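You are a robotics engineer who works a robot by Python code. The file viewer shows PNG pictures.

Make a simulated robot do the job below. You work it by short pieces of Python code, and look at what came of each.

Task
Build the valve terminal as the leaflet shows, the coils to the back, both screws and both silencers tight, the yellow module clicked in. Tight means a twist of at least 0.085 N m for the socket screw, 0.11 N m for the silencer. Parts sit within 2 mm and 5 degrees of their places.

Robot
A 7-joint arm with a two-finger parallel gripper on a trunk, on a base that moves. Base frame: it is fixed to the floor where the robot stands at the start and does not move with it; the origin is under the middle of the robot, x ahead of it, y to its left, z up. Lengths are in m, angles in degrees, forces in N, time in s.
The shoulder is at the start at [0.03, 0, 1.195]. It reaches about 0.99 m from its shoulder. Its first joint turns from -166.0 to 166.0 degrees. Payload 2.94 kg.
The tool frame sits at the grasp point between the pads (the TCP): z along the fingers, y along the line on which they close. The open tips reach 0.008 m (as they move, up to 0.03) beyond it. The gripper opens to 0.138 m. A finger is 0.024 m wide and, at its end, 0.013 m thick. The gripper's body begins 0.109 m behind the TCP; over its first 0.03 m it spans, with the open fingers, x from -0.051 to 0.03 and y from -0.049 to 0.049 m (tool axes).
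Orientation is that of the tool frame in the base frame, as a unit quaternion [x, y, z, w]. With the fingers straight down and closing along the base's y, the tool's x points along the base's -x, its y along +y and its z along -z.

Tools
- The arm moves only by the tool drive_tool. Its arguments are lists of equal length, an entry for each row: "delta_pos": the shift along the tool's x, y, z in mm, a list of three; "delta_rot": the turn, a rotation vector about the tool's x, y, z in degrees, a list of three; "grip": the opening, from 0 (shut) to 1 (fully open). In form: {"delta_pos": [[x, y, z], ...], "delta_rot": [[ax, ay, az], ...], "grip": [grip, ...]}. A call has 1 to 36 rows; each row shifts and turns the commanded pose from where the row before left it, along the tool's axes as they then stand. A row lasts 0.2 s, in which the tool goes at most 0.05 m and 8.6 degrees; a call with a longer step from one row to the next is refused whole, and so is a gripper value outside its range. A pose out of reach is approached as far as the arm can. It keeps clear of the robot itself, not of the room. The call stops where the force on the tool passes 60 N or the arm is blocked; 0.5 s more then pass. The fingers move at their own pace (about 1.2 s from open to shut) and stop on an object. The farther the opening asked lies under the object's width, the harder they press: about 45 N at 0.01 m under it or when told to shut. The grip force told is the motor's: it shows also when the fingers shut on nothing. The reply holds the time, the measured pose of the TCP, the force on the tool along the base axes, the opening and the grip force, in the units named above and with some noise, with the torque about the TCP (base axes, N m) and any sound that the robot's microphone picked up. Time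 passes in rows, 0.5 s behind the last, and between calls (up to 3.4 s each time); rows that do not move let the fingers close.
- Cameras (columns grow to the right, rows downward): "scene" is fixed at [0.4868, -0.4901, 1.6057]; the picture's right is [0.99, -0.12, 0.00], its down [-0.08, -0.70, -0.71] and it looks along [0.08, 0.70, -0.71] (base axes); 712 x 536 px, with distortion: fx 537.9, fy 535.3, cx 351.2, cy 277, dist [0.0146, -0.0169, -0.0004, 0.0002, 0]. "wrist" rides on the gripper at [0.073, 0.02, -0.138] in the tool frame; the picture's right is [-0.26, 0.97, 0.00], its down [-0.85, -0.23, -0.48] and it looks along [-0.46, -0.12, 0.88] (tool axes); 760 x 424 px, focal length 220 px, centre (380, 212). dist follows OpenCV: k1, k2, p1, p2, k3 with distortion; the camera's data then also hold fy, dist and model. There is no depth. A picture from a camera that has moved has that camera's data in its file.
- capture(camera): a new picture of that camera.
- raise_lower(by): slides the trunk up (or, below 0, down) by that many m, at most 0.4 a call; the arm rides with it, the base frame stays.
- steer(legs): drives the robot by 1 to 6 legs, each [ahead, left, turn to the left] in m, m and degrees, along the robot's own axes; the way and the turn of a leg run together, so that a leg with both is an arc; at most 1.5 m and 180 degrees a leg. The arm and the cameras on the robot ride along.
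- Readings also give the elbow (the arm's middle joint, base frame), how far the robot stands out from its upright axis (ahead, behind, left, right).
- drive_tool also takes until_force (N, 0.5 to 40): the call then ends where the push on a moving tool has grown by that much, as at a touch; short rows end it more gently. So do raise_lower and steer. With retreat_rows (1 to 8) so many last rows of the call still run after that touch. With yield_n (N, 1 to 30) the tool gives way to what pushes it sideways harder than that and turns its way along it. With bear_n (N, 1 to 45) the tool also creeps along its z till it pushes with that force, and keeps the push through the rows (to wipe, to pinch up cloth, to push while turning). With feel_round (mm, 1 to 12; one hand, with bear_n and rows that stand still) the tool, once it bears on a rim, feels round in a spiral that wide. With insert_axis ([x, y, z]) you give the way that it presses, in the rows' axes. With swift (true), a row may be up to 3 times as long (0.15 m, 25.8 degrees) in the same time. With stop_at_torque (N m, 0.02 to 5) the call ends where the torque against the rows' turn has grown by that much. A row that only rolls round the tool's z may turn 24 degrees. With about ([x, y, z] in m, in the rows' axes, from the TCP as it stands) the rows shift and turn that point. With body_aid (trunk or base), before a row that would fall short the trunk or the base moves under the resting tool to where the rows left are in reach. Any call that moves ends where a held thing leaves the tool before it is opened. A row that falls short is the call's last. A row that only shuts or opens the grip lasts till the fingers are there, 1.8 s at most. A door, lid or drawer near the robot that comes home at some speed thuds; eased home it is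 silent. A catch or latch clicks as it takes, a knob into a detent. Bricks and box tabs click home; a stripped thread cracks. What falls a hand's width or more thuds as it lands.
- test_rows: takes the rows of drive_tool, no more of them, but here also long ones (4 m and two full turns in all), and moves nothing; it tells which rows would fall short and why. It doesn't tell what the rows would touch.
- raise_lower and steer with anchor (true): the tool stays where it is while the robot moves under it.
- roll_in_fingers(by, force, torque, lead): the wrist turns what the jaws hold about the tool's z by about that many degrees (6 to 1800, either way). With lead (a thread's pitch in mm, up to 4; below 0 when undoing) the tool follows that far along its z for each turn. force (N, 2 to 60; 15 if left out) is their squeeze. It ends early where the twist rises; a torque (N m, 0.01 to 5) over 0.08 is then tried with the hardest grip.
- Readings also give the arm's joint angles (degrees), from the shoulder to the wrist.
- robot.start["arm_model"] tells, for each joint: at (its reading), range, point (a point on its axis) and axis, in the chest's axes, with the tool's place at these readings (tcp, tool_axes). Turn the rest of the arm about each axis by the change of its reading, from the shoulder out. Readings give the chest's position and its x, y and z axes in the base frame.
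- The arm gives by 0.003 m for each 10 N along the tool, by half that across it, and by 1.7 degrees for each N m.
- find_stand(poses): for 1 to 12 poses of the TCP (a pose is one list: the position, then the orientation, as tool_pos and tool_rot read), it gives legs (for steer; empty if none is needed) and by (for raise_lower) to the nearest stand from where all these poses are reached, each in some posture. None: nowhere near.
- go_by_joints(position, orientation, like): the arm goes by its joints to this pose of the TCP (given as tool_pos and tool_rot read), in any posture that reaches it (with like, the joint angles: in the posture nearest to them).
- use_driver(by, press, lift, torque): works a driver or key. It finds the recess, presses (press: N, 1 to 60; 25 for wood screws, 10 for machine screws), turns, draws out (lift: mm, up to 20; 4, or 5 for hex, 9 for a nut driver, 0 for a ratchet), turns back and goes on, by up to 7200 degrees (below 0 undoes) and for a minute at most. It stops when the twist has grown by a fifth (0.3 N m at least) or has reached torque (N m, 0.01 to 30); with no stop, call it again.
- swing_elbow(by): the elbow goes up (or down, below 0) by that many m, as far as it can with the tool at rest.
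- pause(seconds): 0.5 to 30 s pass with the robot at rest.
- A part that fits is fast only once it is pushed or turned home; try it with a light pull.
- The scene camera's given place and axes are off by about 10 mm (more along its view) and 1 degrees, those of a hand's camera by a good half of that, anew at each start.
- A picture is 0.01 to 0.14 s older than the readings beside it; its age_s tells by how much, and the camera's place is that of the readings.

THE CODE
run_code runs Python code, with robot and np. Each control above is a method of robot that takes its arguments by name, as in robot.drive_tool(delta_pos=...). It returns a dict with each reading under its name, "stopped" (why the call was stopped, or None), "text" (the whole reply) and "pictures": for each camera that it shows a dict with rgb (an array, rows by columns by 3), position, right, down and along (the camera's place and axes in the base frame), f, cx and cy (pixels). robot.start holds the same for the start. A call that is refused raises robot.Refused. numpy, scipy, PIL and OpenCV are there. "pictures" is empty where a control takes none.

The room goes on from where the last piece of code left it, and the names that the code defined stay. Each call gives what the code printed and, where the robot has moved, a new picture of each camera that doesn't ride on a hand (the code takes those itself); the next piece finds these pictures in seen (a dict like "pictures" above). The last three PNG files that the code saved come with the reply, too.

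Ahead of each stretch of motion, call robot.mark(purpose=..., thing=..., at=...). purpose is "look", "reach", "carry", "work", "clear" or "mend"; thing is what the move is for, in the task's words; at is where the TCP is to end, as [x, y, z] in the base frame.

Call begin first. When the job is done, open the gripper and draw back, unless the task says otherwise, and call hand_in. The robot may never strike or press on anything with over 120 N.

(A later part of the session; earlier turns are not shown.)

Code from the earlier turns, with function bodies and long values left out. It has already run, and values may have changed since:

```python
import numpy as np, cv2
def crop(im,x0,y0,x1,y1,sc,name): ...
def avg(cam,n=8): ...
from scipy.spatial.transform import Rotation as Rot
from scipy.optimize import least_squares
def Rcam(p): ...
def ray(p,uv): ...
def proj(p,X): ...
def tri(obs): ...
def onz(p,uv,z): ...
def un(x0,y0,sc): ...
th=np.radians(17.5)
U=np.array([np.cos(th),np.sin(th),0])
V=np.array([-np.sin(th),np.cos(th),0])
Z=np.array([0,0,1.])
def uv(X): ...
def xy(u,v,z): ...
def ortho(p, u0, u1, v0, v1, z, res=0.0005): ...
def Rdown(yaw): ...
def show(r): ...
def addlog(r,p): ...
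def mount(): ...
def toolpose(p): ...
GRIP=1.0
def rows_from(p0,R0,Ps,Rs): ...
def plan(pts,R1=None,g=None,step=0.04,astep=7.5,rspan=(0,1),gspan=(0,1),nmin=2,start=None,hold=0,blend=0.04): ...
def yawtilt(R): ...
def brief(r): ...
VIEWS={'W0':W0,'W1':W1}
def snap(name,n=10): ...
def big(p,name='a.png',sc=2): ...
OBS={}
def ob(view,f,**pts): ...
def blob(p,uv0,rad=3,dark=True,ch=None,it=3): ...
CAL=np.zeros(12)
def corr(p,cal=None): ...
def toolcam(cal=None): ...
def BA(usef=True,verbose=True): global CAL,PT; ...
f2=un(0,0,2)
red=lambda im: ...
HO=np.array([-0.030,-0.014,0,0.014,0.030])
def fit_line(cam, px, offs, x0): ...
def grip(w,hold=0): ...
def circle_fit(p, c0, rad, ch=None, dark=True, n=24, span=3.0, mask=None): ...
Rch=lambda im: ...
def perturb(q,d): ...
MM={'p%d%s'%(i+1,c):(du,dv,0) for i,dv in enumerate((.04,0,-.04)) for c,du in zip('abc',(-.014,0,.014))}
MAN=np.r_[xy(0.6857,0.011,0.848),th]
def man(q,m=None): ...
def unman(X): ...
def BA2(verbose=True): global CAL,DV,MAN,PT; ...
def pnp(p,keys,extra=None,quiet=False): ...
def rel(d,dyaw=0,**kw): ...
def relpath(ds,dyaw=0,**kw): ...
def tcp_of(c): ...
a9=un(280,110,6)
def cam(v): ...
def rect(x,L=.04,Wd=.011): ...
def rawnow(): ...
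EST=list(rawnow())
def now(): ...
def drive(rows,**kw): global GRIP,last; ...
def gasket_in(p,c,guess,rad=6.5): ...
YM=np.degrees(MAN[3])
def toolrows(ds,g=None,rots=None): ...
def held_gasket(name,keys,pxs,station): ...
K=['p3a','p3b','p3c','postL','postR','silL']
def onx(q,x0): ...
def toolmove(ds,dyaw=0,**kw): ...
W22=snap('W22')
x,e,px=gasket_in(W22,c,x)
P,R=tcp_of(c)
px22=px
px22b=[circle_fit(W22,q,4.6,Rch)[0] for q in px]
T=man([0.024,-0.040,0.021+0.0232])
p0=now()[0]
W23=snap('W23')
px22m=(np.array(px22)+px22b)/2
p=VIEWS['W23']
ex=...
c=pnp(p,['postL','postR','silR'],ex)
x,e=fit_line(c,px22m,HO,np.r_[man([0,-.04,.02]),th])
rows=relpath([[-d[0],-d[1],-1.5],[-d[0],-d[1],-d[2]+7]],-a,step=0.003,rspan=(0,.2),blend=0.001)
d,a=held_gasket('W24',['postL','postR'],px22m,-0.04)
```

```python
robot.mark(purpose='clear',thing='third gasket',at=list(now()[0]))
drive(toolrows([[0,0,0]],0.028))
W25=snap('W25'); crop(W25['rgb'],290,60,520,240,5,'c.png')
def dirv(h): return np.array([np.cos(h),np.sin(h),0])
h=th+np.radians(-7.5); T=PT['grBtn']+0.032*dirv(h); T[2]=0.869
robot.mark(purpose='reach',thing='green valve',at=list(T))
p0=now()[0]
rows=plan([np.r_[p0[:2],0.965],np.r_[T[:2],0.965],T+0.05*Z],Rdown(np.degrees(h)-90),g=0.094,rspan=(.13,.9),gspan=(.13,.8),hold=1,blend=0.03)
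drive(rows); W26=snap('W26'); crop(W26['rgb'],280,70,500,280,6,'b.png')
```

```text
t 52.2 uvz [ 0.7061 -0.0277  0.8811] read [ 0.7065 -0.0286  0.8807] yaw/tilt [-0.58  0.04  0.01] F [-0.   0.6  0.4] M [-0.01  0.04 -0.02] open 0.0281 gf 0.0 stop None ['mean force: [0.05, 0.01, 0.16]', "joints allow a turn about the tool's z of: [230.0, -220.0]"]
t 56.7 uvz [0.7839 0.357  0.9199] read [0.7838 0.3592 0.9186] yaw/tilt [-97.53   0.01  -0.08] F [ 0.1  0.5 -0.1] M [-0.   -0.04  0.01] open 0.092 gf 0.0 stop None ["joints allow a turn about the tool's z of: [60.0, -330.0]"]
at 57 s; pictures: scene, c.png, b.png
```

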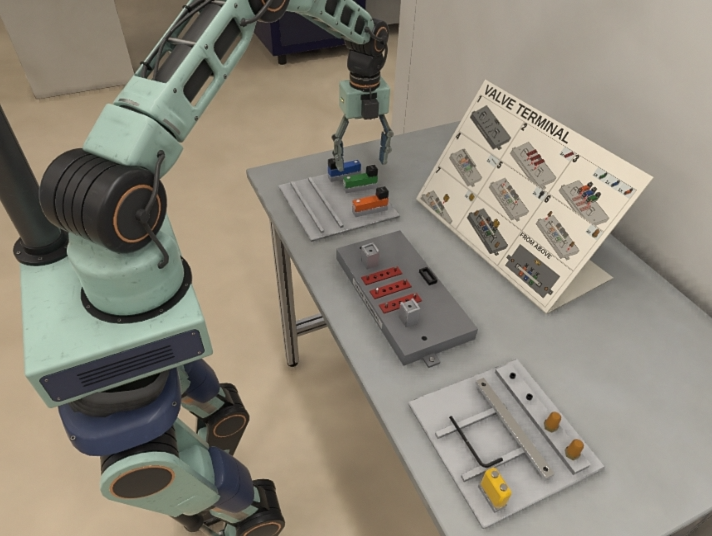

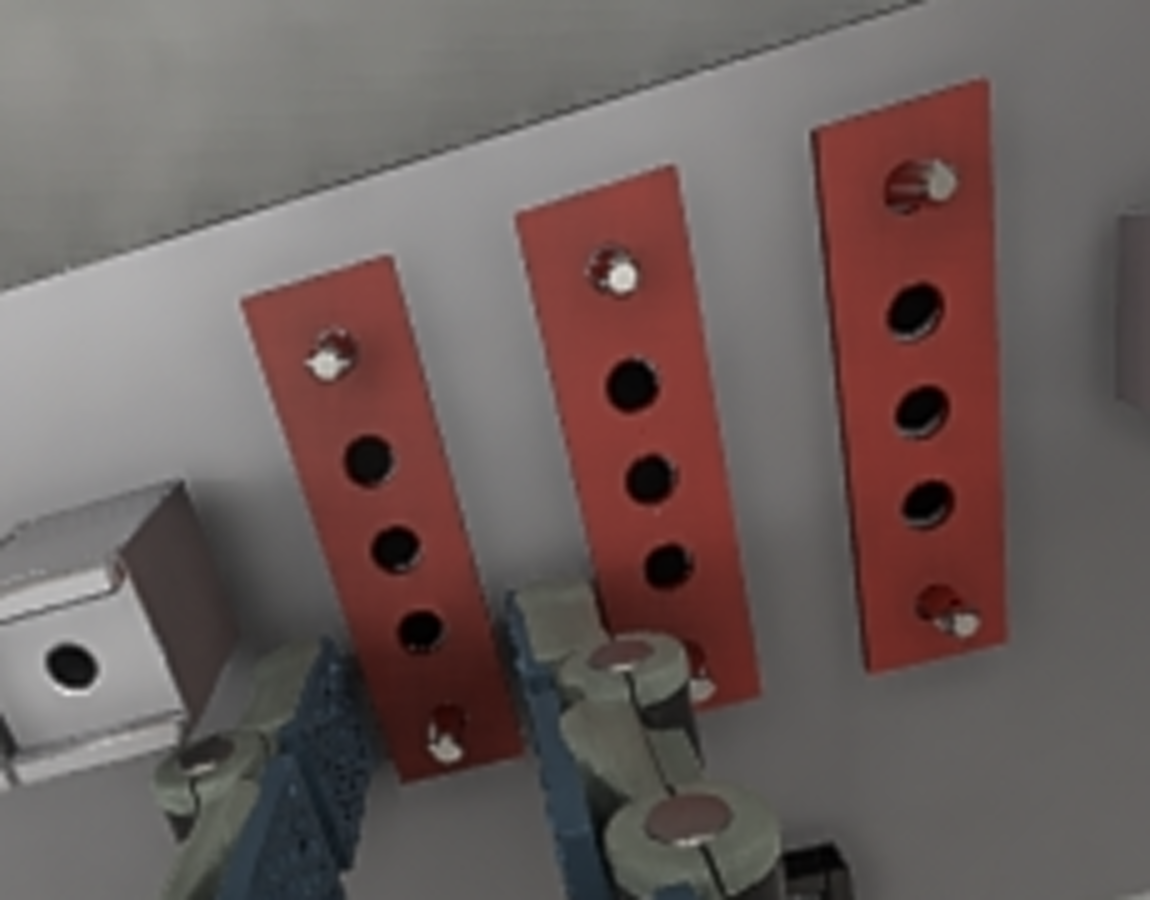

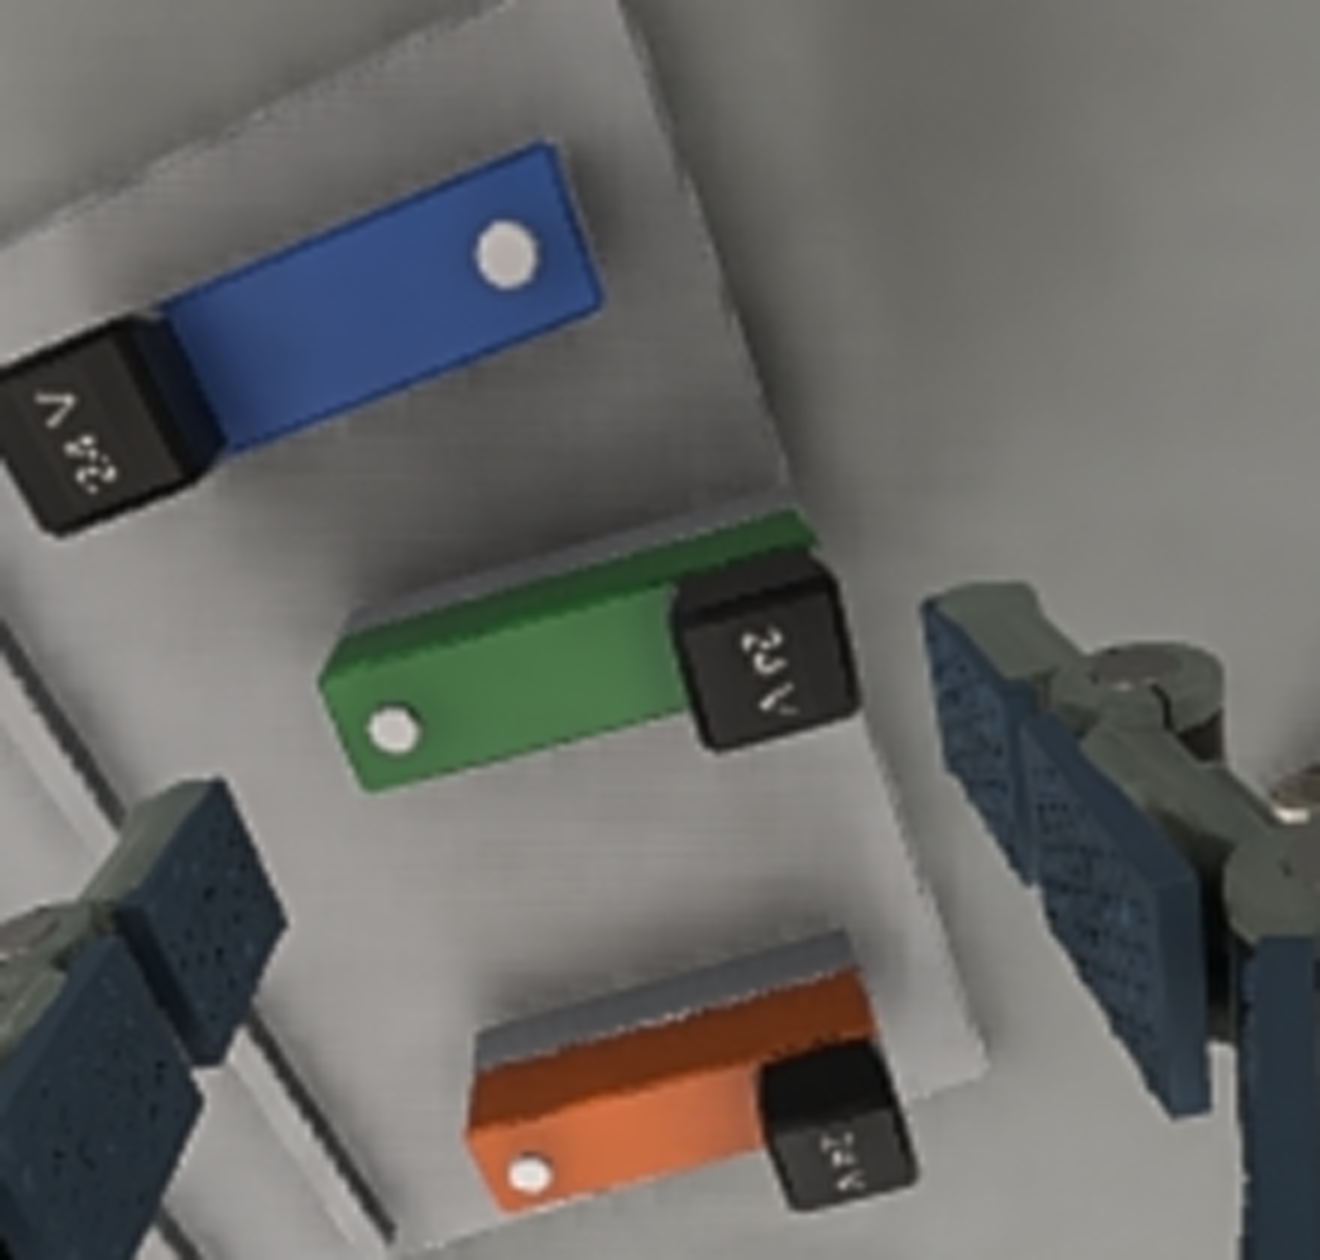

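```python
from scipy.ndimage import map_coordinates,gaussian_filter1d
white=lambda im:im.min(2)
def btn(p,c,P):
    q=proj(c,P)[0]; ring=proj(c,P+0.004*np.c_[np.cos(np.arange(12)*np.pi/6),np.sin(np.arange(12)*np.pi/6),np.zeros(12)]); r_=np.linalg.norm(ring-q,axis=1)
    q=blob(p,q,r_.max()+1.5,dark=False,ch=lambda im:im.mean(2),it=6)
    return q
for v,ks in (('W26',('orBtn','grBtn','blBtn')),('W10',('orBtn','grBtn')),('W13',('orBtn','grBtn')),('W14',('orBtn','grBtn')),('W21',('orBtn','grBtn')),('W3',('orBtn','grBtn','blBtn')),('W2',('orBtn','blBtn'))):
    for k in ks: OBS[k][v]=btn(VIEWS[v],corr(VIEWS[v]),PT[k])
for v,ks in (('W18',K),('W13',['silL','postL','p3a','p3b','p3c']),('W23',['postL','postR','silR'])):
    c=pnp(VIEWS[v],ks)
    for k in ks: OBS.setdefault(k,{})[v]=proj(c,man(MM[k]))[0]
CAL_old=CAL.copy(); MAN_old=MAN.copy()
BA2(False)
for k in ('orBtn','grBtn','blBtn'): print(k,uv(PT[k]))
def edge_pts(p,c,A,B,n=20,span=3.5,ch=None):
    A=np.asarray(A);B=np.asarray(B)
    q=proj(c,A+np.outer(np.linspace(0,1,n),B-A)); t=q[-1]-q[0]; t/=np.linalg.norm(t); nn=np.array([-t[1],t[0]]); rr=np.arange(-span,span+.01,.1); out=[]
    im=p['rgbf'] if ch is None else ch(p['rgbf'])[...,None]
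    for k in q:
        s=k+np.outer(rr,nn); g=0
        for j in range(im.shape[2]):
            v=np.mean([map_coordinates(im[...,j],[s[:,1]+w*t[1],s[:,0]+w*t[0]],order=1) for w in (-1,0,1)],0)
            g=g+gaussian_filter1d(v,6,order=1,mode='nearest')**2
        out.append(s[np.argmax(g)])
    return np.array(out)
def edge_in(p,c,O,h,x0,x1,y,z,**kw):
    # edge along the heading at lateral y, height z of frame (O,h): returns lateral offset at x=0 and angle
    Rz=Rot.from_euler('z',h)
    q=edge_pts(p,c,O+Rz.apply([x0,y,z]),O+Rz.apply([x1,y,z]),**kw)
    L=Rz.inv().apply(np.array([onz(c,k,O[2]+z) for k in q])-O)
    s=least_squares(lambda a:(a[0]+a[1]*L[:,0]-L[:,1])/1e-4,[np.median(L[:,1]),0],loss='cauchy')
    return np.array([s.x[0]*1e3,np.degrees(s.x[1]),np.median(np.abs(s.fun))*.1])
VH={'gr':-7.5,'or':-3,'bl':177}
for n,vs in (('gr',('W26','W9','W13')),('bl',('W26',)),('or',('W26','W13','W9','W3'))):
    h=th+np.radians(VH[n]); O=PT[n+'Btn']
    for v in vs: print(n,v,[edge_in(VIEWS[v],cam(v),O,h,-.004,.04,y,-.001).round(2) for y in (.011,-.011)],'front',edge_in(VIEWS[v],cam(v),O,h+np.pi/2,-.008,.008,.009,-.001).round(2))
```

```text
pnp d [-0.56  1.75 -0.5 ] [0.15 0.03 0.11] res [0.05 0.04 0.05 0.01 0.1  0.03]
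pnp d [-0.16  0.09 -0.6 ] [ 0.14 -0.    0.  ] res [0.06 0.03 0.05 0.08 0.17]
pnp d [-0.36  0.51  0.66] [-0.01 -0.02  0.04] res [0.01 0.04 0.05]
wrist dt mm [-2.5278  2.5134  0.9346] +- [0.3178 0.2245 1.1832] drot [ 0.0331  0.1572 -0.2813] +- [0.0552 0.0669 0.0654] 
scene [-17.7363  11.2384  -6.7659] [-0.4508 -1.1348 -0.2836] hw,dy [0.0117 0.0009] ztip {0.0301: 0.0298, 0.0368: 0.031, 0.0601: 0.0302, 0.0892: 0.0263, 0.1377: 0.0079}
MAN [0.6829 0.012  0.8509] 17.13583809568076
{'W0': 1.57, 'W1': 0.52, 'W2': 0.53, 'S0': 1.4, 'W3': 0.6, 'W5': 0.52, 'W9': 0.83, 'W10': 0.3, 'W13': 0.26, 'W14': 0.3, 'W18': 0.27, 'W21': 0.56, 'W23': 0.2, 'W26': 0.38, 'f': 0.97, 'pri': 0.7, 'dv': 1.14}
W0 [ 0.18 -0.13 -0.09] [-0.03 -0.1   0.  ]
W1 [ 0.12 -0.06 -0.06] [-0.09 -0.15  0.06]
W2 [-0.   -0.01  0.01] [-0.04  0.   -0.07]
W3 [-0.15 -0.56  0.7 ] [-0.06 -0.02  0.02]
W5 [-0.12 -0.28 -0.85] [-0.04  0.12 -0.08]
W9 [1.02 1.26 0.66] [ 0.   -0.07 -0.02]
W10 [-0.35  0.03  0.03] [-0.    0.12 -0.05]
W13 [ 0.09 -0.29 -0.19] [ 0.09 -0.07 -0.03]
W14 [-0.2   0.34 -0.1 ] [ 0.18  0.06 -0.02]
W18 [-0.08  0.9  -0.25] [0.17 0.07 0.06]
W21 [ 0.07 -0.21  0.08] [-0.14 -0.06 -0.02]
W23 [-0.08  0.06  0.74] [-0.02 -0.01  0.02]
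W26 [ 0.01  0.26 -0.07] [ 0.35 -0.08 -0.05]
orBtn [0.7362 0.2738 0.8655]
grBtn [0.7538 0.3649 0.8657]
blBtn [0.7982 0.4195 0.8664]
gr W26 [array([10.34,  0.64,  0.08]), array([-10.12,   0.78,   0.07])] front [8.85 1.64 0.04]
gr W9 [array([11.09,  0.76,  0.03]), array([-10.64,   0.93,   0.05])] front [9.59 0.72 0.05]
gr W13 [array([10.74,  0.96,  0.06]), array([-12.4 ,   1.  ,   0.06])] front [9.76 0.47 0.08]
bl W26 [array([10.97,  0.47,  0.03]), array([-10.77,   0.69,   0.03])] front [10.23  1.1   0.05]
or W26 [array([11.77, -0.39,  0.25]), array([-7.98, -1.71,  0.1 ])] front [8.57 0.89 0.04]
or W13 [array([11.57, -1.31,  0.17]), array([-9.89, -1.13,  0.06])] front [ 9.68 -0.08  0.05]
or W9 [array([11.39,  0.74,  0.35]), array([-9.2 , -0.73,  0.08])] front [ 9.56 -0.61  0.06]
or W3 [array([11.02, -1.02,  0.09]), array([-10.58,  -0.4 ,   0.04])] front [11.97 -0.51  0.06]
at 57 s; pictures: none, as the robot has not moved
```

```python
YM=np.degrees(MAN[3])
VH={'gr':-6.7,'or':-3.9,'bl':177.6}
h=th+np.radians(VH['gr']); T=PT['grBtn']+0.030*dirv(h); T[2]=0.869
P,R=tcp_of(cam('W26'))
drive(plan([T+0.04*Z,T],Rdown(np.degrees(h)-90),start=(P,EST[1]),step=0.02,rspan=(0,.3),blend=.005))
grip(0.072)
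W27=snap('W27'); crop(W27['rgb'],280,130,500,300,6,'b.png')
c=corr(W27); q=btn(W27,c,PT['grBtn']); print(uv(onz(c,q,PT['grBtn'][2])),uv(onz(c,btn(W27,c,PT['blBtn']),PT['blBtn'][2])),uv(onz(c,btn(W27,c,PT['orBtn']),PT['orBtn'][2])))
big(W27)
```

```text
t 57.8 uvz [0.7851 0.3628 0.8694] read [0.7851 0.3619 0.8677] yaw/tilt [-96.77  -0.07   0.07] F [ 0.2 -0.1 -0.7] M [0.02 0.   0.  ] open 0.092 gf 0.1 stop None ["joints allow a turn about the tool's z of: [60.0, -330.0]"]
t 59.1 uvz [0.7854 0.3609 0.8689] read [0.785  0.3626 0.8699] yaw/tilt [-96.75  -0.04  -0.  ] F [ 0.5 -0.7  0.1] M [ 0.    0.   -0.03] open 0.08 gf 26.9 stop None ['mean force: [-0.05, -0.07, 0.35]', "joints allow a turn about the tool's z of: [60.0, -330.0]"]
[0.7561 0.3633 0.8657] [0.799  0.4185 0.8664] [0.7368 0.2728 0.8655]
at 59 s; pictures: scene, b.png, a.png
```

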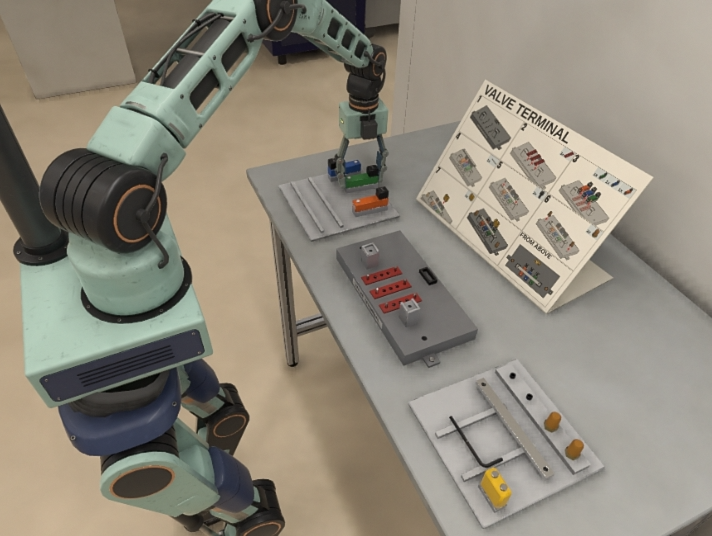

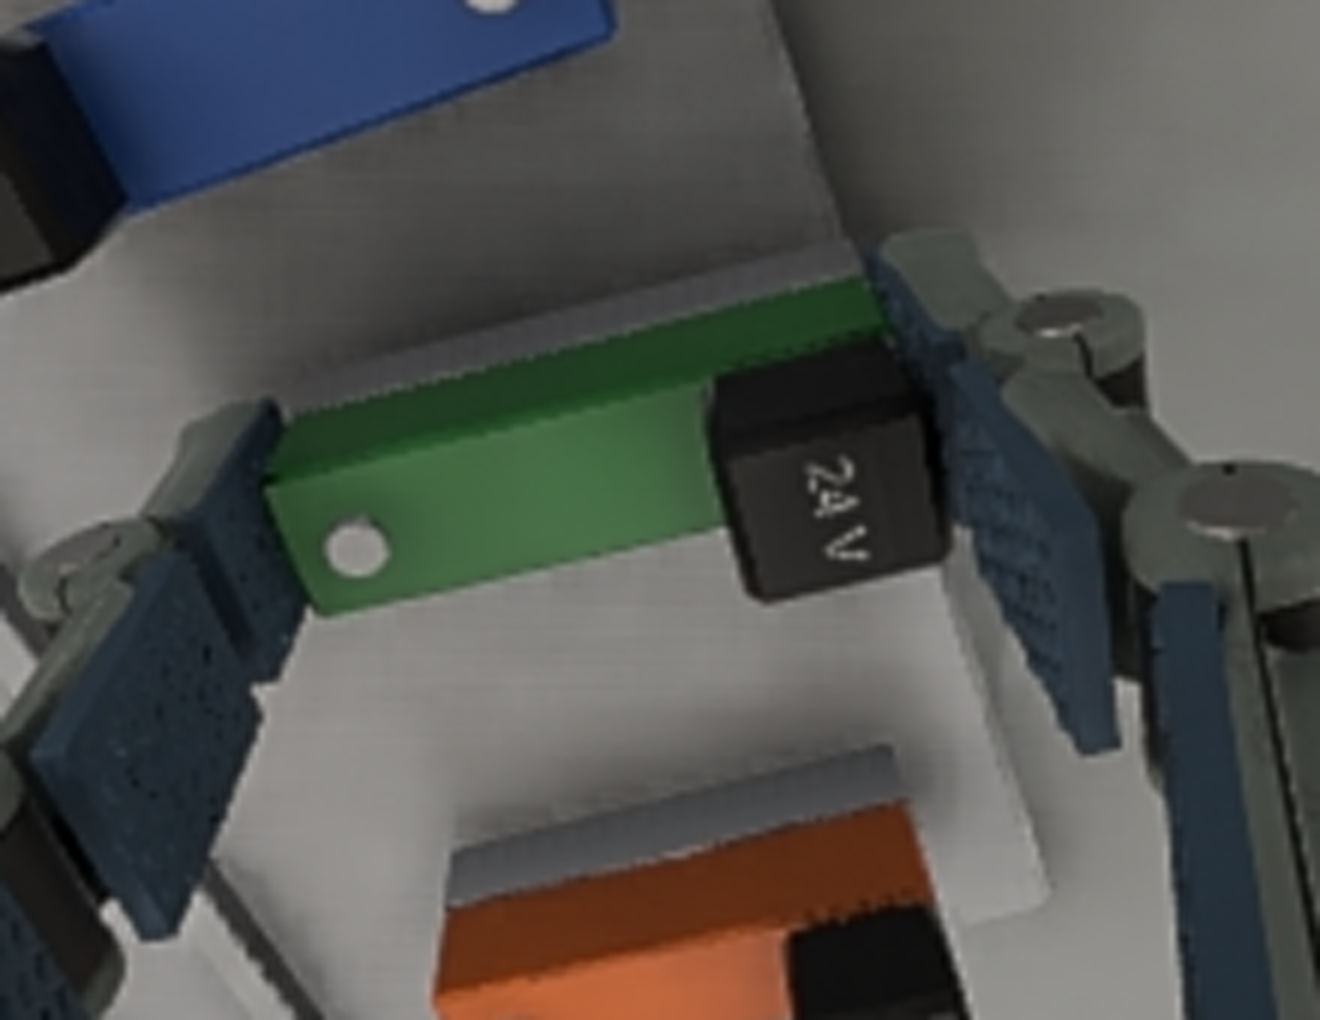

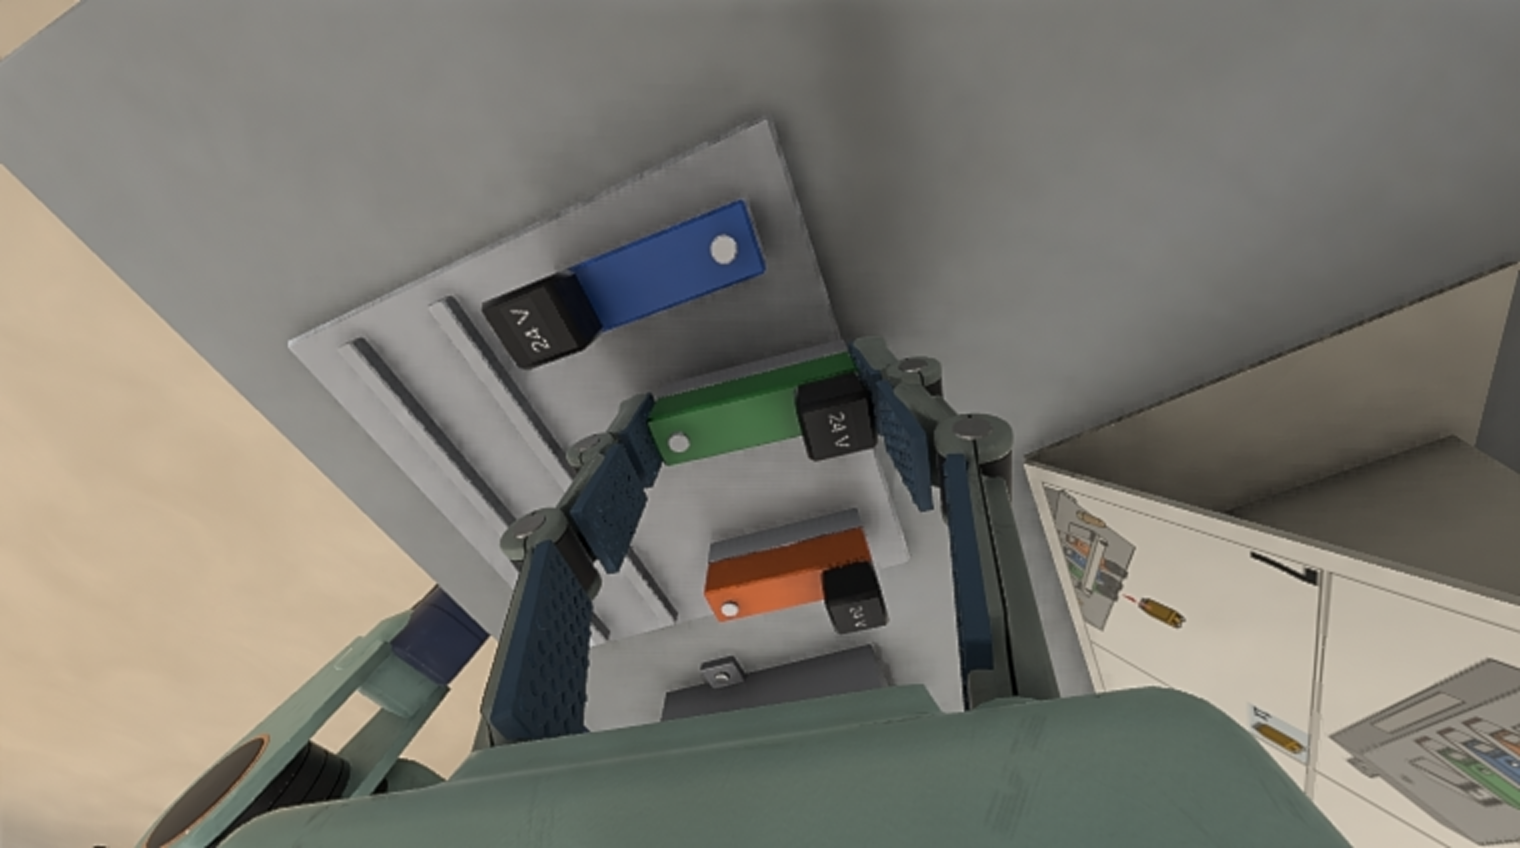

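```python
def valve_in_hand(p,c,Pb,h):
    q=btn(p,c,Pb); O=onz(c,q,Pb[2]); P,R=tcp_of(c)
    side=np.sign((c['position']-O)@dirv(h+np.pi/2))
    es=[edge_in(p,c,O,h,-.004,.04,-side*.011,-.002),edge_in(p,c,O,h,-.004,.04,side*.011,-.002),edge_in(p,c,O,h,-.004,.06,side*.011,-.022)]
    print('edges',np.round(es,2).tolist())
    h2=h+np.radians(np.mean([e[1] for e in es]))
    bt=R.inv().apply(O-P); ax=R.inv().apply(dirv(h2)); up=R.inv().apply(Z)
    print('button in tool',bt*1e3,'axis',ax,'up',up); return dict(q=q,b=bt,ax=ax,up=up)
HV=valve_in_hand(W27,corr(W27),np.r_[PT['grBtn'][:2],0.8659]+0.002*U,h)
def valve_off(c,HV,station):
    P,R=tcp_of(c); b=P+R.apply(HV['b']); ax=R.apply(HV['ax']); up=R.apply(HV['up'])
    ctr=b+0.03*ax-0.036*up
    d=(unman(ctr)-[0,station,0])*1e3; a=np.degrees(np.arctan2(ax[1],ax[0])-MAN[3]); print('valve foot offset',d,'yaw',a,'TCP',unman(P)*1e3,yawtilt(R)); return d,a
T=man([0,-0.040,0.019+0.039])
robot.mark(purpose='carry',thing='green valve',at=list(man([0,-0.04,0.041])))
p0=now()[0]
drive(plan([np.r_[p0[:2],0.962],np.r_[T[:2],0.962],T],Rdown(YM-90),rspan=(.15,.8),hold=1,blend=0.025))
W28=snap('W28'); big(W28); crop(W28['rgb'],280,130,500,300,6,'b.png')
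```

```text
edges [[-9.59, -0.34, 0.05], [10.36, -0.19, 0.05], [10.62, -0.03, 0.04]]
button in tool [ -0.9743 -29.3128   3.0437] axis [-0.0023  1.     -0.0006] up [-0.0001 -0.0006 -1.    ]
t 63.0 uvz [ 0.6799 -0.026   0.9076] read [ 0.6809 -0.0257  0.9074] yaw/tilt [-90.57   0.09  -0.1 ] F [-0.2 -0.3 -1.5] M [ 0.02 -0.02  0.03] open 0.08 gf 27.0 stop None ["joints allow a turn about the tool's z of: [140.0, -310.0]"]
at 63 s; pictures: scene, a.png, b.png
```

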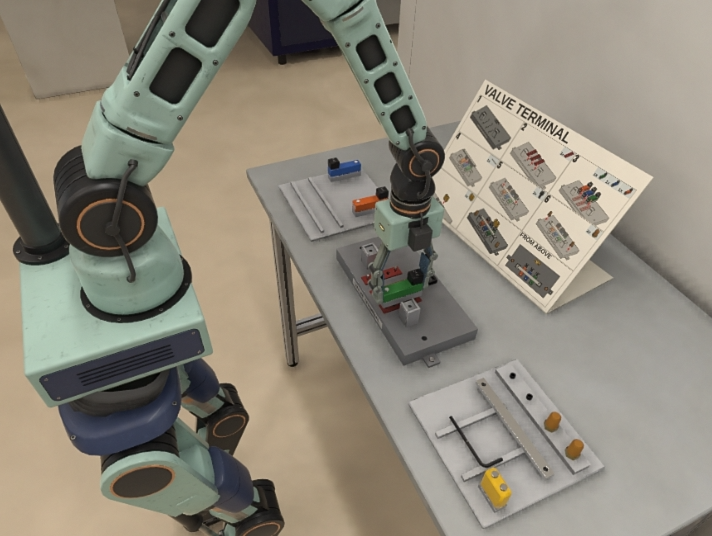

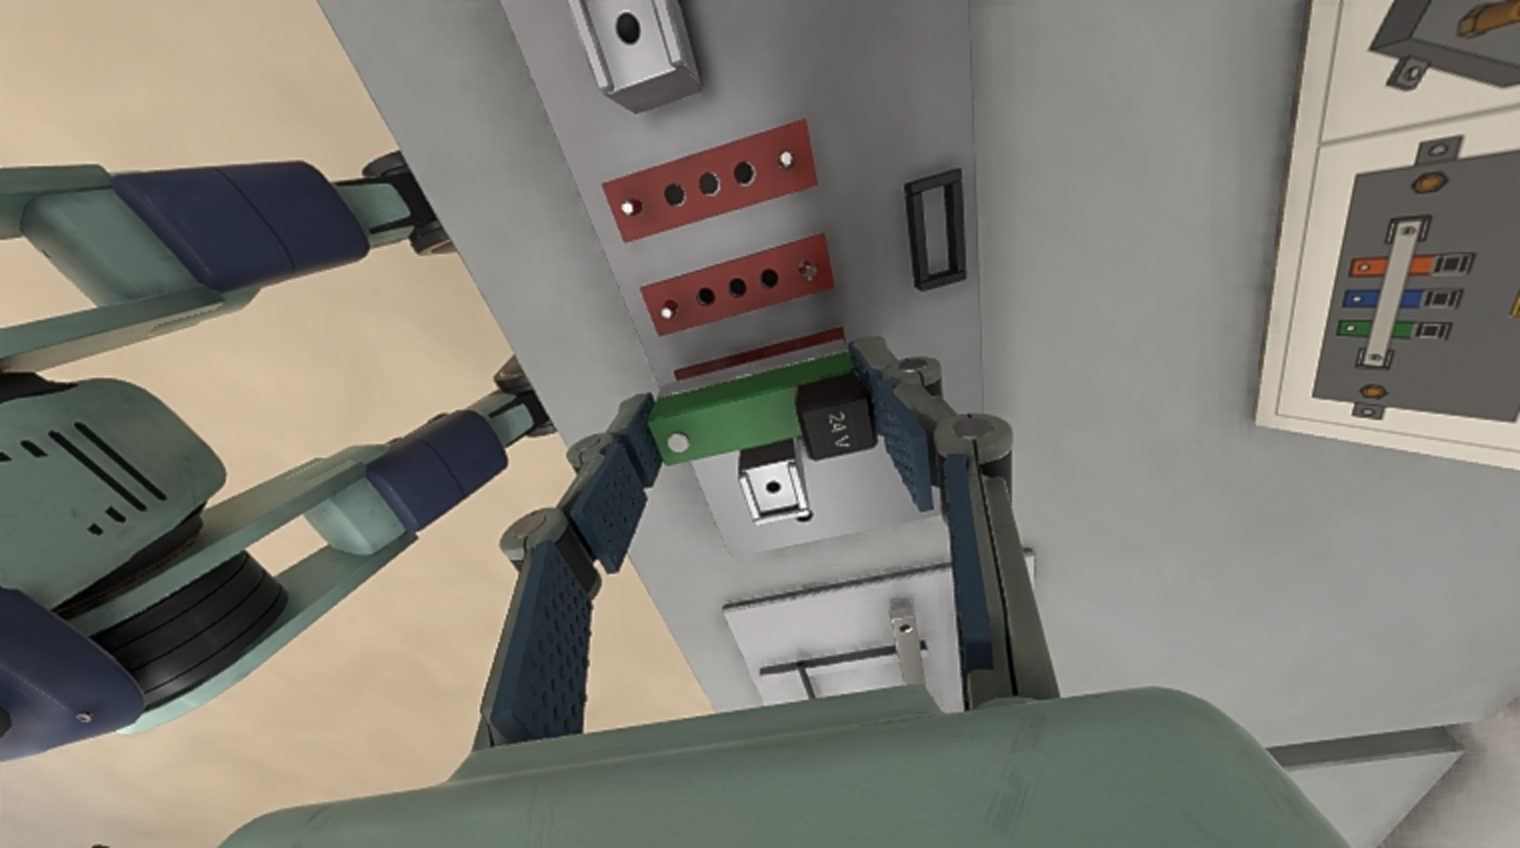

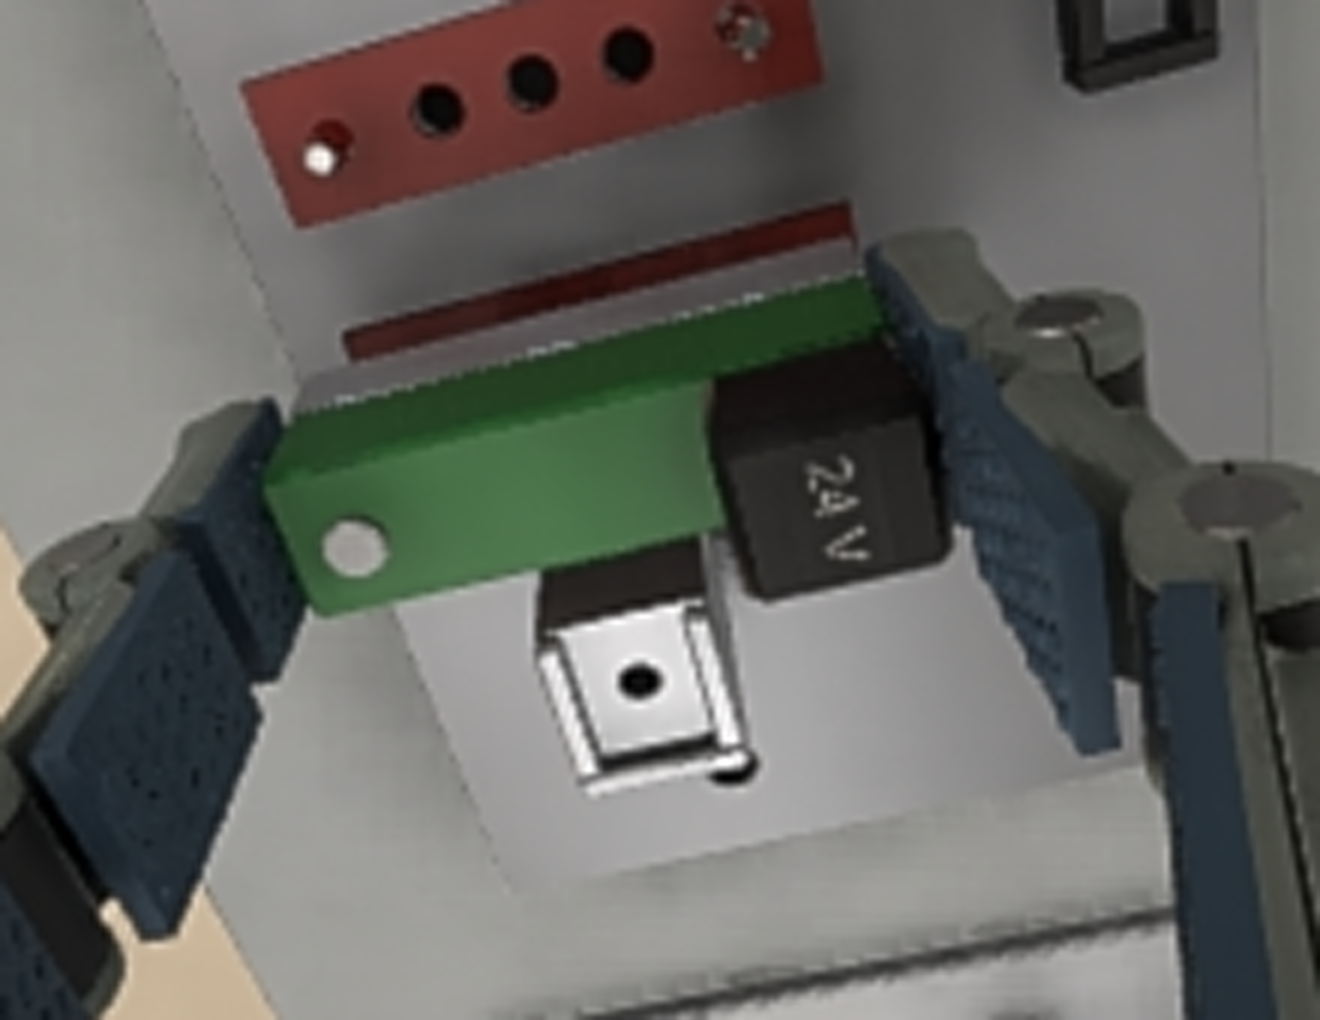

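```python
b28=un(280,130,6)
def pintop(p,c,u,v,q=None):
    P=man([u,v,.014]); q=proj(c,P)[0] if q is None else q
    return (P,blob(p,q,3.5,dark=False,it=5),.2)
c=pnp(W28,['postL','postR'])
ex=[pintop(W28,c,-.03,.04),pintop(W28,c,.03,.04),pintop(W28,c,-.03,0)]
c=pnp(W28,['postL','postR'],ex); c28=c
d,a=valve_off(c,HV,-0.04)
P,R=tcp_of(c); HV2=valve_in_hand(W28,c,P+R.apply(HV['b']),MAN[3]); print(HV2['q']-HV['q'])
HV2['up']=HV['up']; d,a=valve_off(c,HV2,-0.04)
O=man([0,-.04,0])
print('bottom edge',edge_in(W28,c,O+d[1]*1e-3*V,MAN[3],-.025,.03,.011,d[2]*1e-3,span=2),' corner',unman(onz(c,b28(313,372),MAN[2]+d[2]*1e-3))*1e3,unman(onz(c,b28(847,237),MAN[2]+d[2]*1e-3))*1e3)
print('front edge of manifold',edge_in(W28,c,man([0,0,0]),MAN[3]+np.pi/2,-.02,.04,.05,0),'back',edge_in(W28,c,man([0,0,0]),MAN[3]+np.pi/2,-.06,.04,-.1,0))
```

```text
pnp d [0.09 0.09 0.62] [ 0.   -0.    0.08] res [0.02 0.03]
pnp d [0.11 0.05 0.65] [0.01 0.01 0.08] res [0.02 0.02 0.05 0.01 0.09]
valve foot offset [-1.8465  0.9579 18.2939] yaw -0.25072539084647405 TCP [ -2.6108 -37.9379  57.316 ] [-90.485    0.083   -0.0933]
edges [[-9.61, -0.7, 0.04], [10.26, -0.29, 0.05], [10.49, -0.29, 0.07]]
button in tool [ -0.8671 -29.5085   3.0432] axis [-0.0053  1.      0.0015] up [-0.0016  0.0015 -1.    ]
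[-0.2995 -0.0613]
valve foot offset [-2.0424  0.9732 18.2312] yaw -0.42703940546311103 TCP [ -2.6108 -37.9379  57.316 ] [-90.485    0.083   -0.0933]
bottom edge [11.2422 -0.0819  0.0289]  corner [-40.7295 -27.705   18.2312] [ 37.1498 -28.077   18.2312]
front edge of manifold [49.1589  0.3117  0.0899] back [-100.1546   -0.0143    0.1053]
at 63 s; pictures: none, as the robot has not moved
```

```python
drive(rel([2.0,-1.05,-2.3],0.35,step=0.004,hold=1))
def look_valve(name,keys,pins,HV,station):
    p=snap(name); c=pnp(p,keys,quiet=True); c=pnp(p,keys,[pintop(p,c,*k) for k in pins]); crop(p['rgb'],280,130,500,300,6,'b.png')
    print('button moved',(blob(p,HV['q'],7.5,dark=False)-HV['q']).round(2))
    return valve_off(c,HV,station)
pins=[(-.03,.04),(.03,.04),(-.03,0)]
d,a=look_valve('W29',['postL','postR'],pins,HV2,-0.04)
if np.hypot(*d[:2])<1.2:
    drive(relpath([[-.7*d[0],-.7*d[1],-1.2],[-.7*d[0],-.7*d[1],-d[2]+1.0]],-a*.7,step=0.003,rspan=(0,.2),blend=0.001),until_force=5)
    d,a=look_valve('W30',['postR'],pins,HV2,-0.04)
```

```text
t 63.7 uvz [ 0.6826 -0.0285  0.9049] read [ 0.6819 -0.0268  0.905 ] yaw/tilt [-89.97   0.19  -0.09] F [-0.4  0.  -2.2] M [-0.01  0.03 -0.01] open 0.08 gf 26.6 stop None ["joints allow a turn about the tool's z of: [140.0, -310.0]"]
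pnp d [0.18 0.97 0.69] [ 0.05  0.04 -0.01] res [0.04 0.03 0.11 0.06 0.14]
button moved [ 0.13 -0.02]
valve foot offset [ 0.6542 -0.4112 15.4793] yaw 0.07352677098510584 TCP [  0.0371 -39.368   54.5647] [-89.9844   0.1418  -0.0331]
t 65.8 uvz [ 0.6822 -0.0278  0.8946] read [ 0.6828 -0.0261  0.8947] yaw/tilt [-90.    -0.02  -0.03] F [ 0.1 -0.3  0.9] M [ 0.04  0.09 -0.02] open 0.08 gf 26.7 stop stopped in row 8: the force on the tool changed by as much as was asked; the commanded pose now lies on the row's line, as far along as the tool got ["joints allow a turn about the tool's z of: [140.0, -310.0]", "stopped in row 8: the force on the tool changed by as much as was asked; the commanded pose now lies on the row's line, as far along as the tool got"]
pnp d [0.19 0.95 0.25] [ 0.03 -0.01 -0.02] res [0.01 0.04 0.03 0.02]
button moved [ 0.05 -0.02]
valve foot offset [0.2244 0.2538 4.7522] yaw 0.037969790130067446 TCP [ -0.2865 -38.7181  43.8395] [-90.02    -0.0129  -0.0097]
at 66 s; pictures: scene, b.png
```

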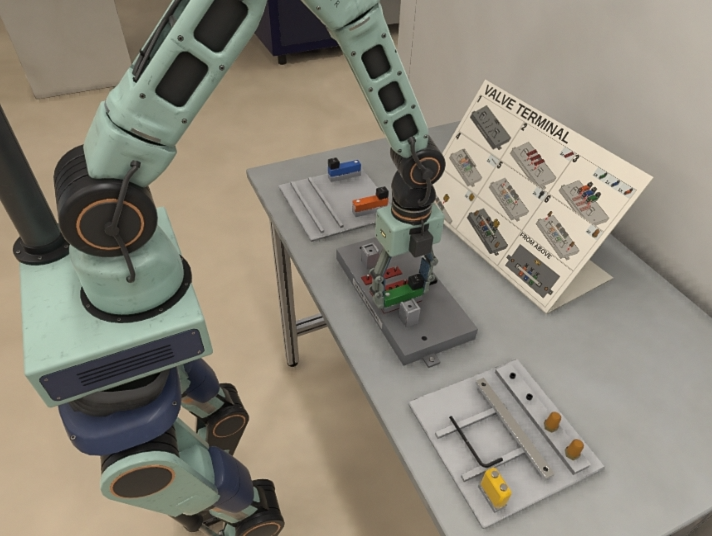

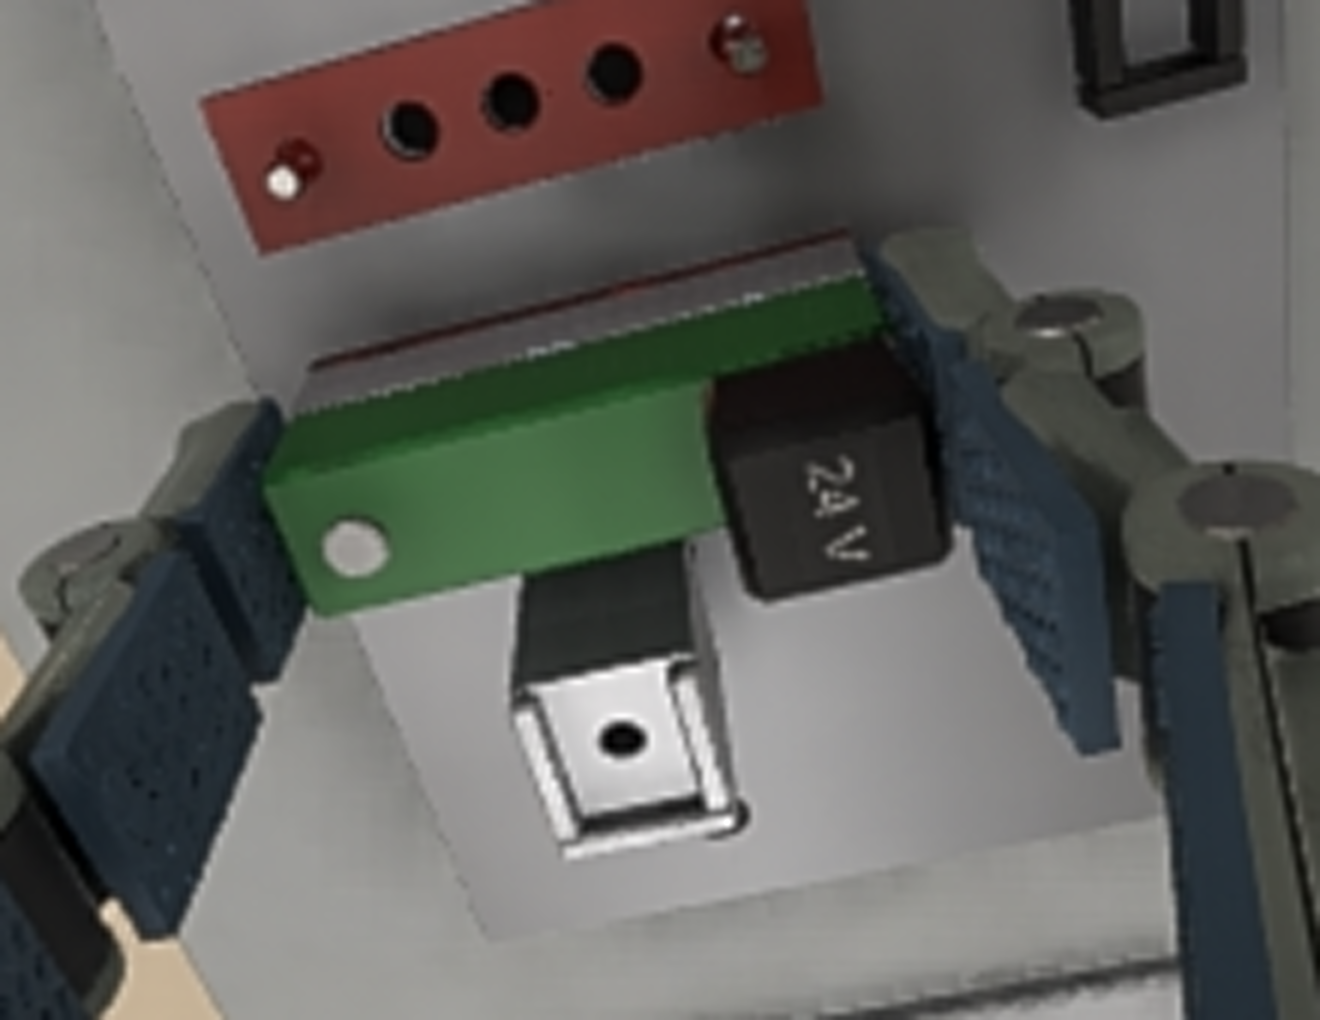

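```python
robot.mark(purpose='work',thing='green valve',at=list(man([0,-0.04,0.041])))
drive(toolrows([[0,0,1],[0,0,1],[0,0,1],[0,0,.5],[0,0,0],[0,0,0]]))
d,a=look_valve('W31',['postR'],pins,HV2,-0.04)
```

```text
t 67.1 uvz [ 0.6822 -0.0278  0.8945] read [ 0.6829 -0.0262  0.8946] yaw/tilt [-89.99  -0.11  -0.01] F [-0.5  0.7  7.3] M [0.02 0.37 0.01] open 0.08 gf 26.9 stop None ['mean force: [-0.49, -0.11, 7.79]', "joints allow a turn about the tool's z of: [140.0, -310.0]"]
pnp d [0.26 0.95 0.28] [ 0.02 -0.01 -0.02] res [0.01 0.05 0.03 0.04]
button moved [0.01 0.  ]
valve foot offset [0.2323 0.2533 4.6905] yaw 0.04324956281610741 TCP [ -0.2222 -38.7326  43.7788] [-90.0147  -0.0955   0.0113]
at 67 s; pictures: scene, b.png
```

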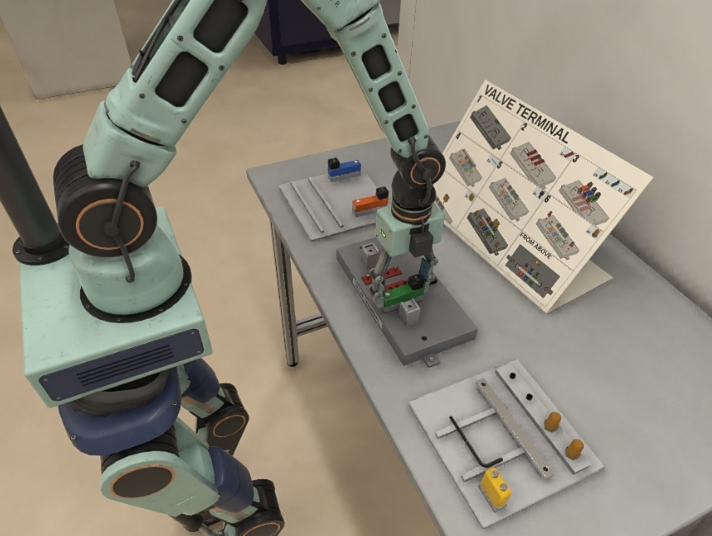

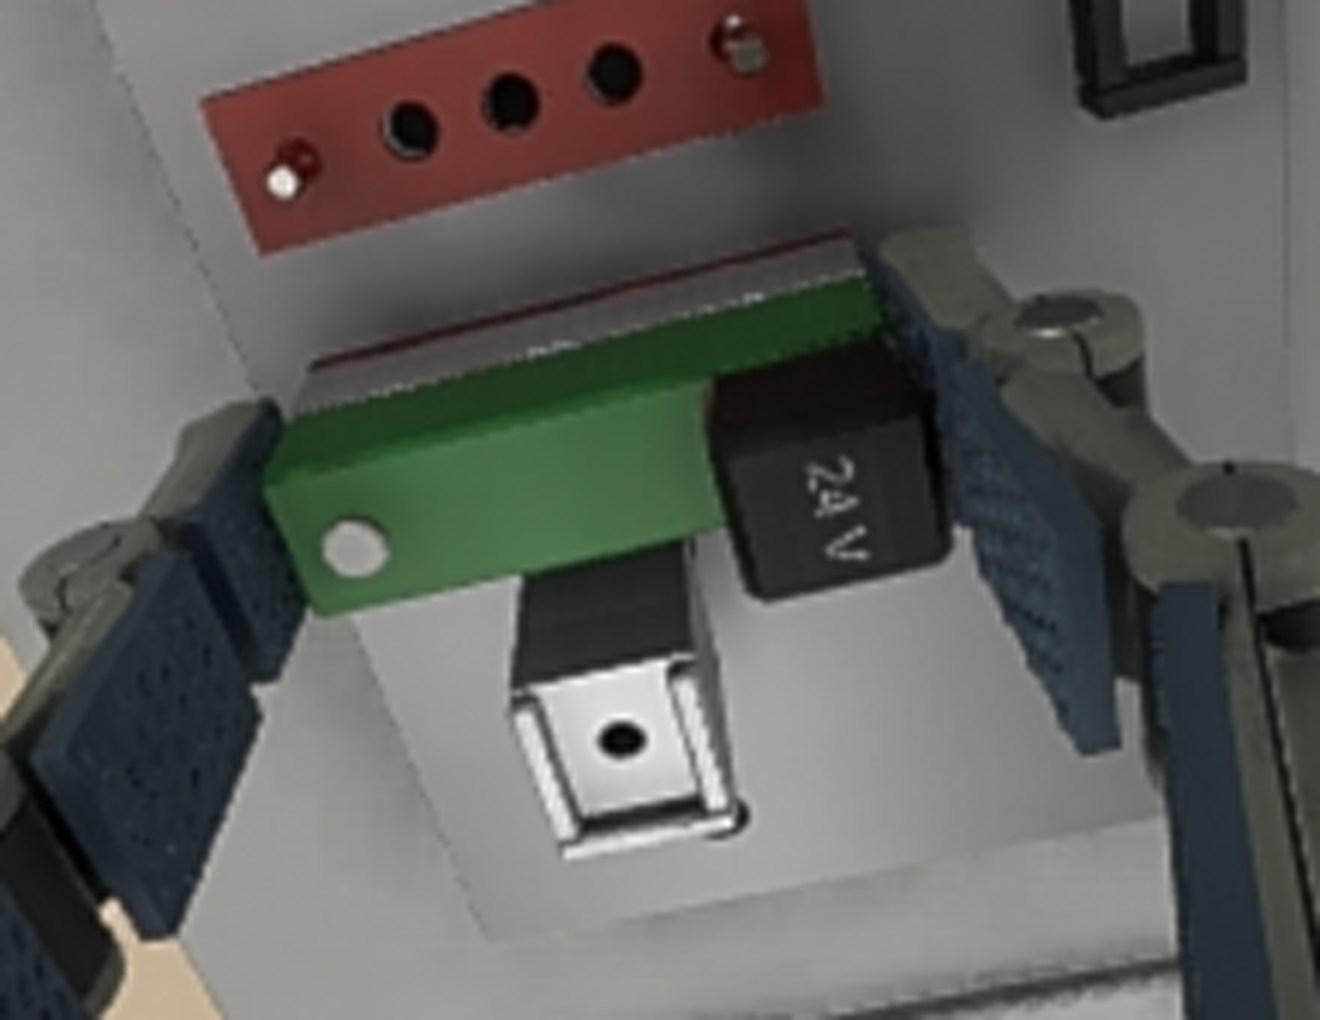

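```python
robot.mark(purpose='clear',thing='green valve',at=list(now()[0]))
rows=toolrows([[0,0,-3],[0,0,0]],0.091); rows['grip'][0]=GRIP
drive(rows)
d,a=look_valve('W32',['postR'],pins,HV2,-0.04); crop(VIEWS['W32']['rgb'],280,130,500,300,6,'c.png')
EST[0]=rawnow()[0]
h=th+np.radians(VH['or']); T=PT['orBtn']+0.030*dirv(h); T[2]=0.869
robot.mark(purpose='reach',thing='orange valve',at=list(T))
p0=now()[0]
rows=plan([np.r_[p0[:2],0.962],np.r_[T[:2],0.962],T+0.05*Z],Rdown(np.degrees(h)-90),rspan=(.2,.9),hold=1,blend=0.025)
drive(rows); W33=snap('W33'); crop(W33['rgb'],280,70,500,280,5,'b.png')
def valve_at(p,c,Pb,h):
    O=onz(c,btn(p,c,Pb),Pb[2]); side=np.sign((c['position']-O)@dirv(h+np.pi/2))
    es=[edge_in(p,c,O,h,-.004,.04,-side*.011,-.003),edge_in(p,c,O,h,-.004,.04,side*.011,-.003,span=2.5),edge_in(p,c,O,h,-.004,.06,side*.011,-.022,span=2.5)]
    print('button',uv(O),'edges',np.round(es,2).tolist()); return O,h+np.radians(np.median([e[1] for e in es]))
O,h=valve_at(W33,corr(W33),PT['orBtn'],h); print(np.degrees(h-th))
```

```text
t 67.8 uvz [ 0.683  -0.028   0.8936] read [ 0.6837 -0.0261  0.8934] yaw/tilt [-90.06  -0.07   0.02] F [ 0.  -0.2  0. ] M [0.03 0.   0.01] open 0.0912 gf 0.1 stop None ["joints allow a turn about the tool's z of: [140.0, -310.0]"]
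pnp d [-0.52  0.98  0.13] [0.05 0.04 0.02] res [0.02 0.06 0.03 0.07]
button moved [-0.23  0.75]
valve foot offset [0.2313 0.2095 3.6702] yaw 0.02092110309293963 TCP [ -0.2103 -38.8172  42.7598] [-90.0372  -0.1136   0.0716]
t 70.9 uvz [0.766  0.2728 0.9213] read [0.7656 0.2746 0.9202] yaw/tilt [-93.73  -0.     0.29] F [-0.  -0.1 -0.2] M [ 0.03  0.01 -0.02] open 0.0912 gf 0.1 stop None ["joints allow a turn about the tool's z of: [80.0, -330.0]"]
button [0.7355 0.273  0.8655] edges [[-10.63, 0.07, 0.05], [10.39, -0.41, 0.11], [10.89, -0.07, 0.13]]
-3.969422680510229
at 71 s; pictures: scene, c.png, b.png
```

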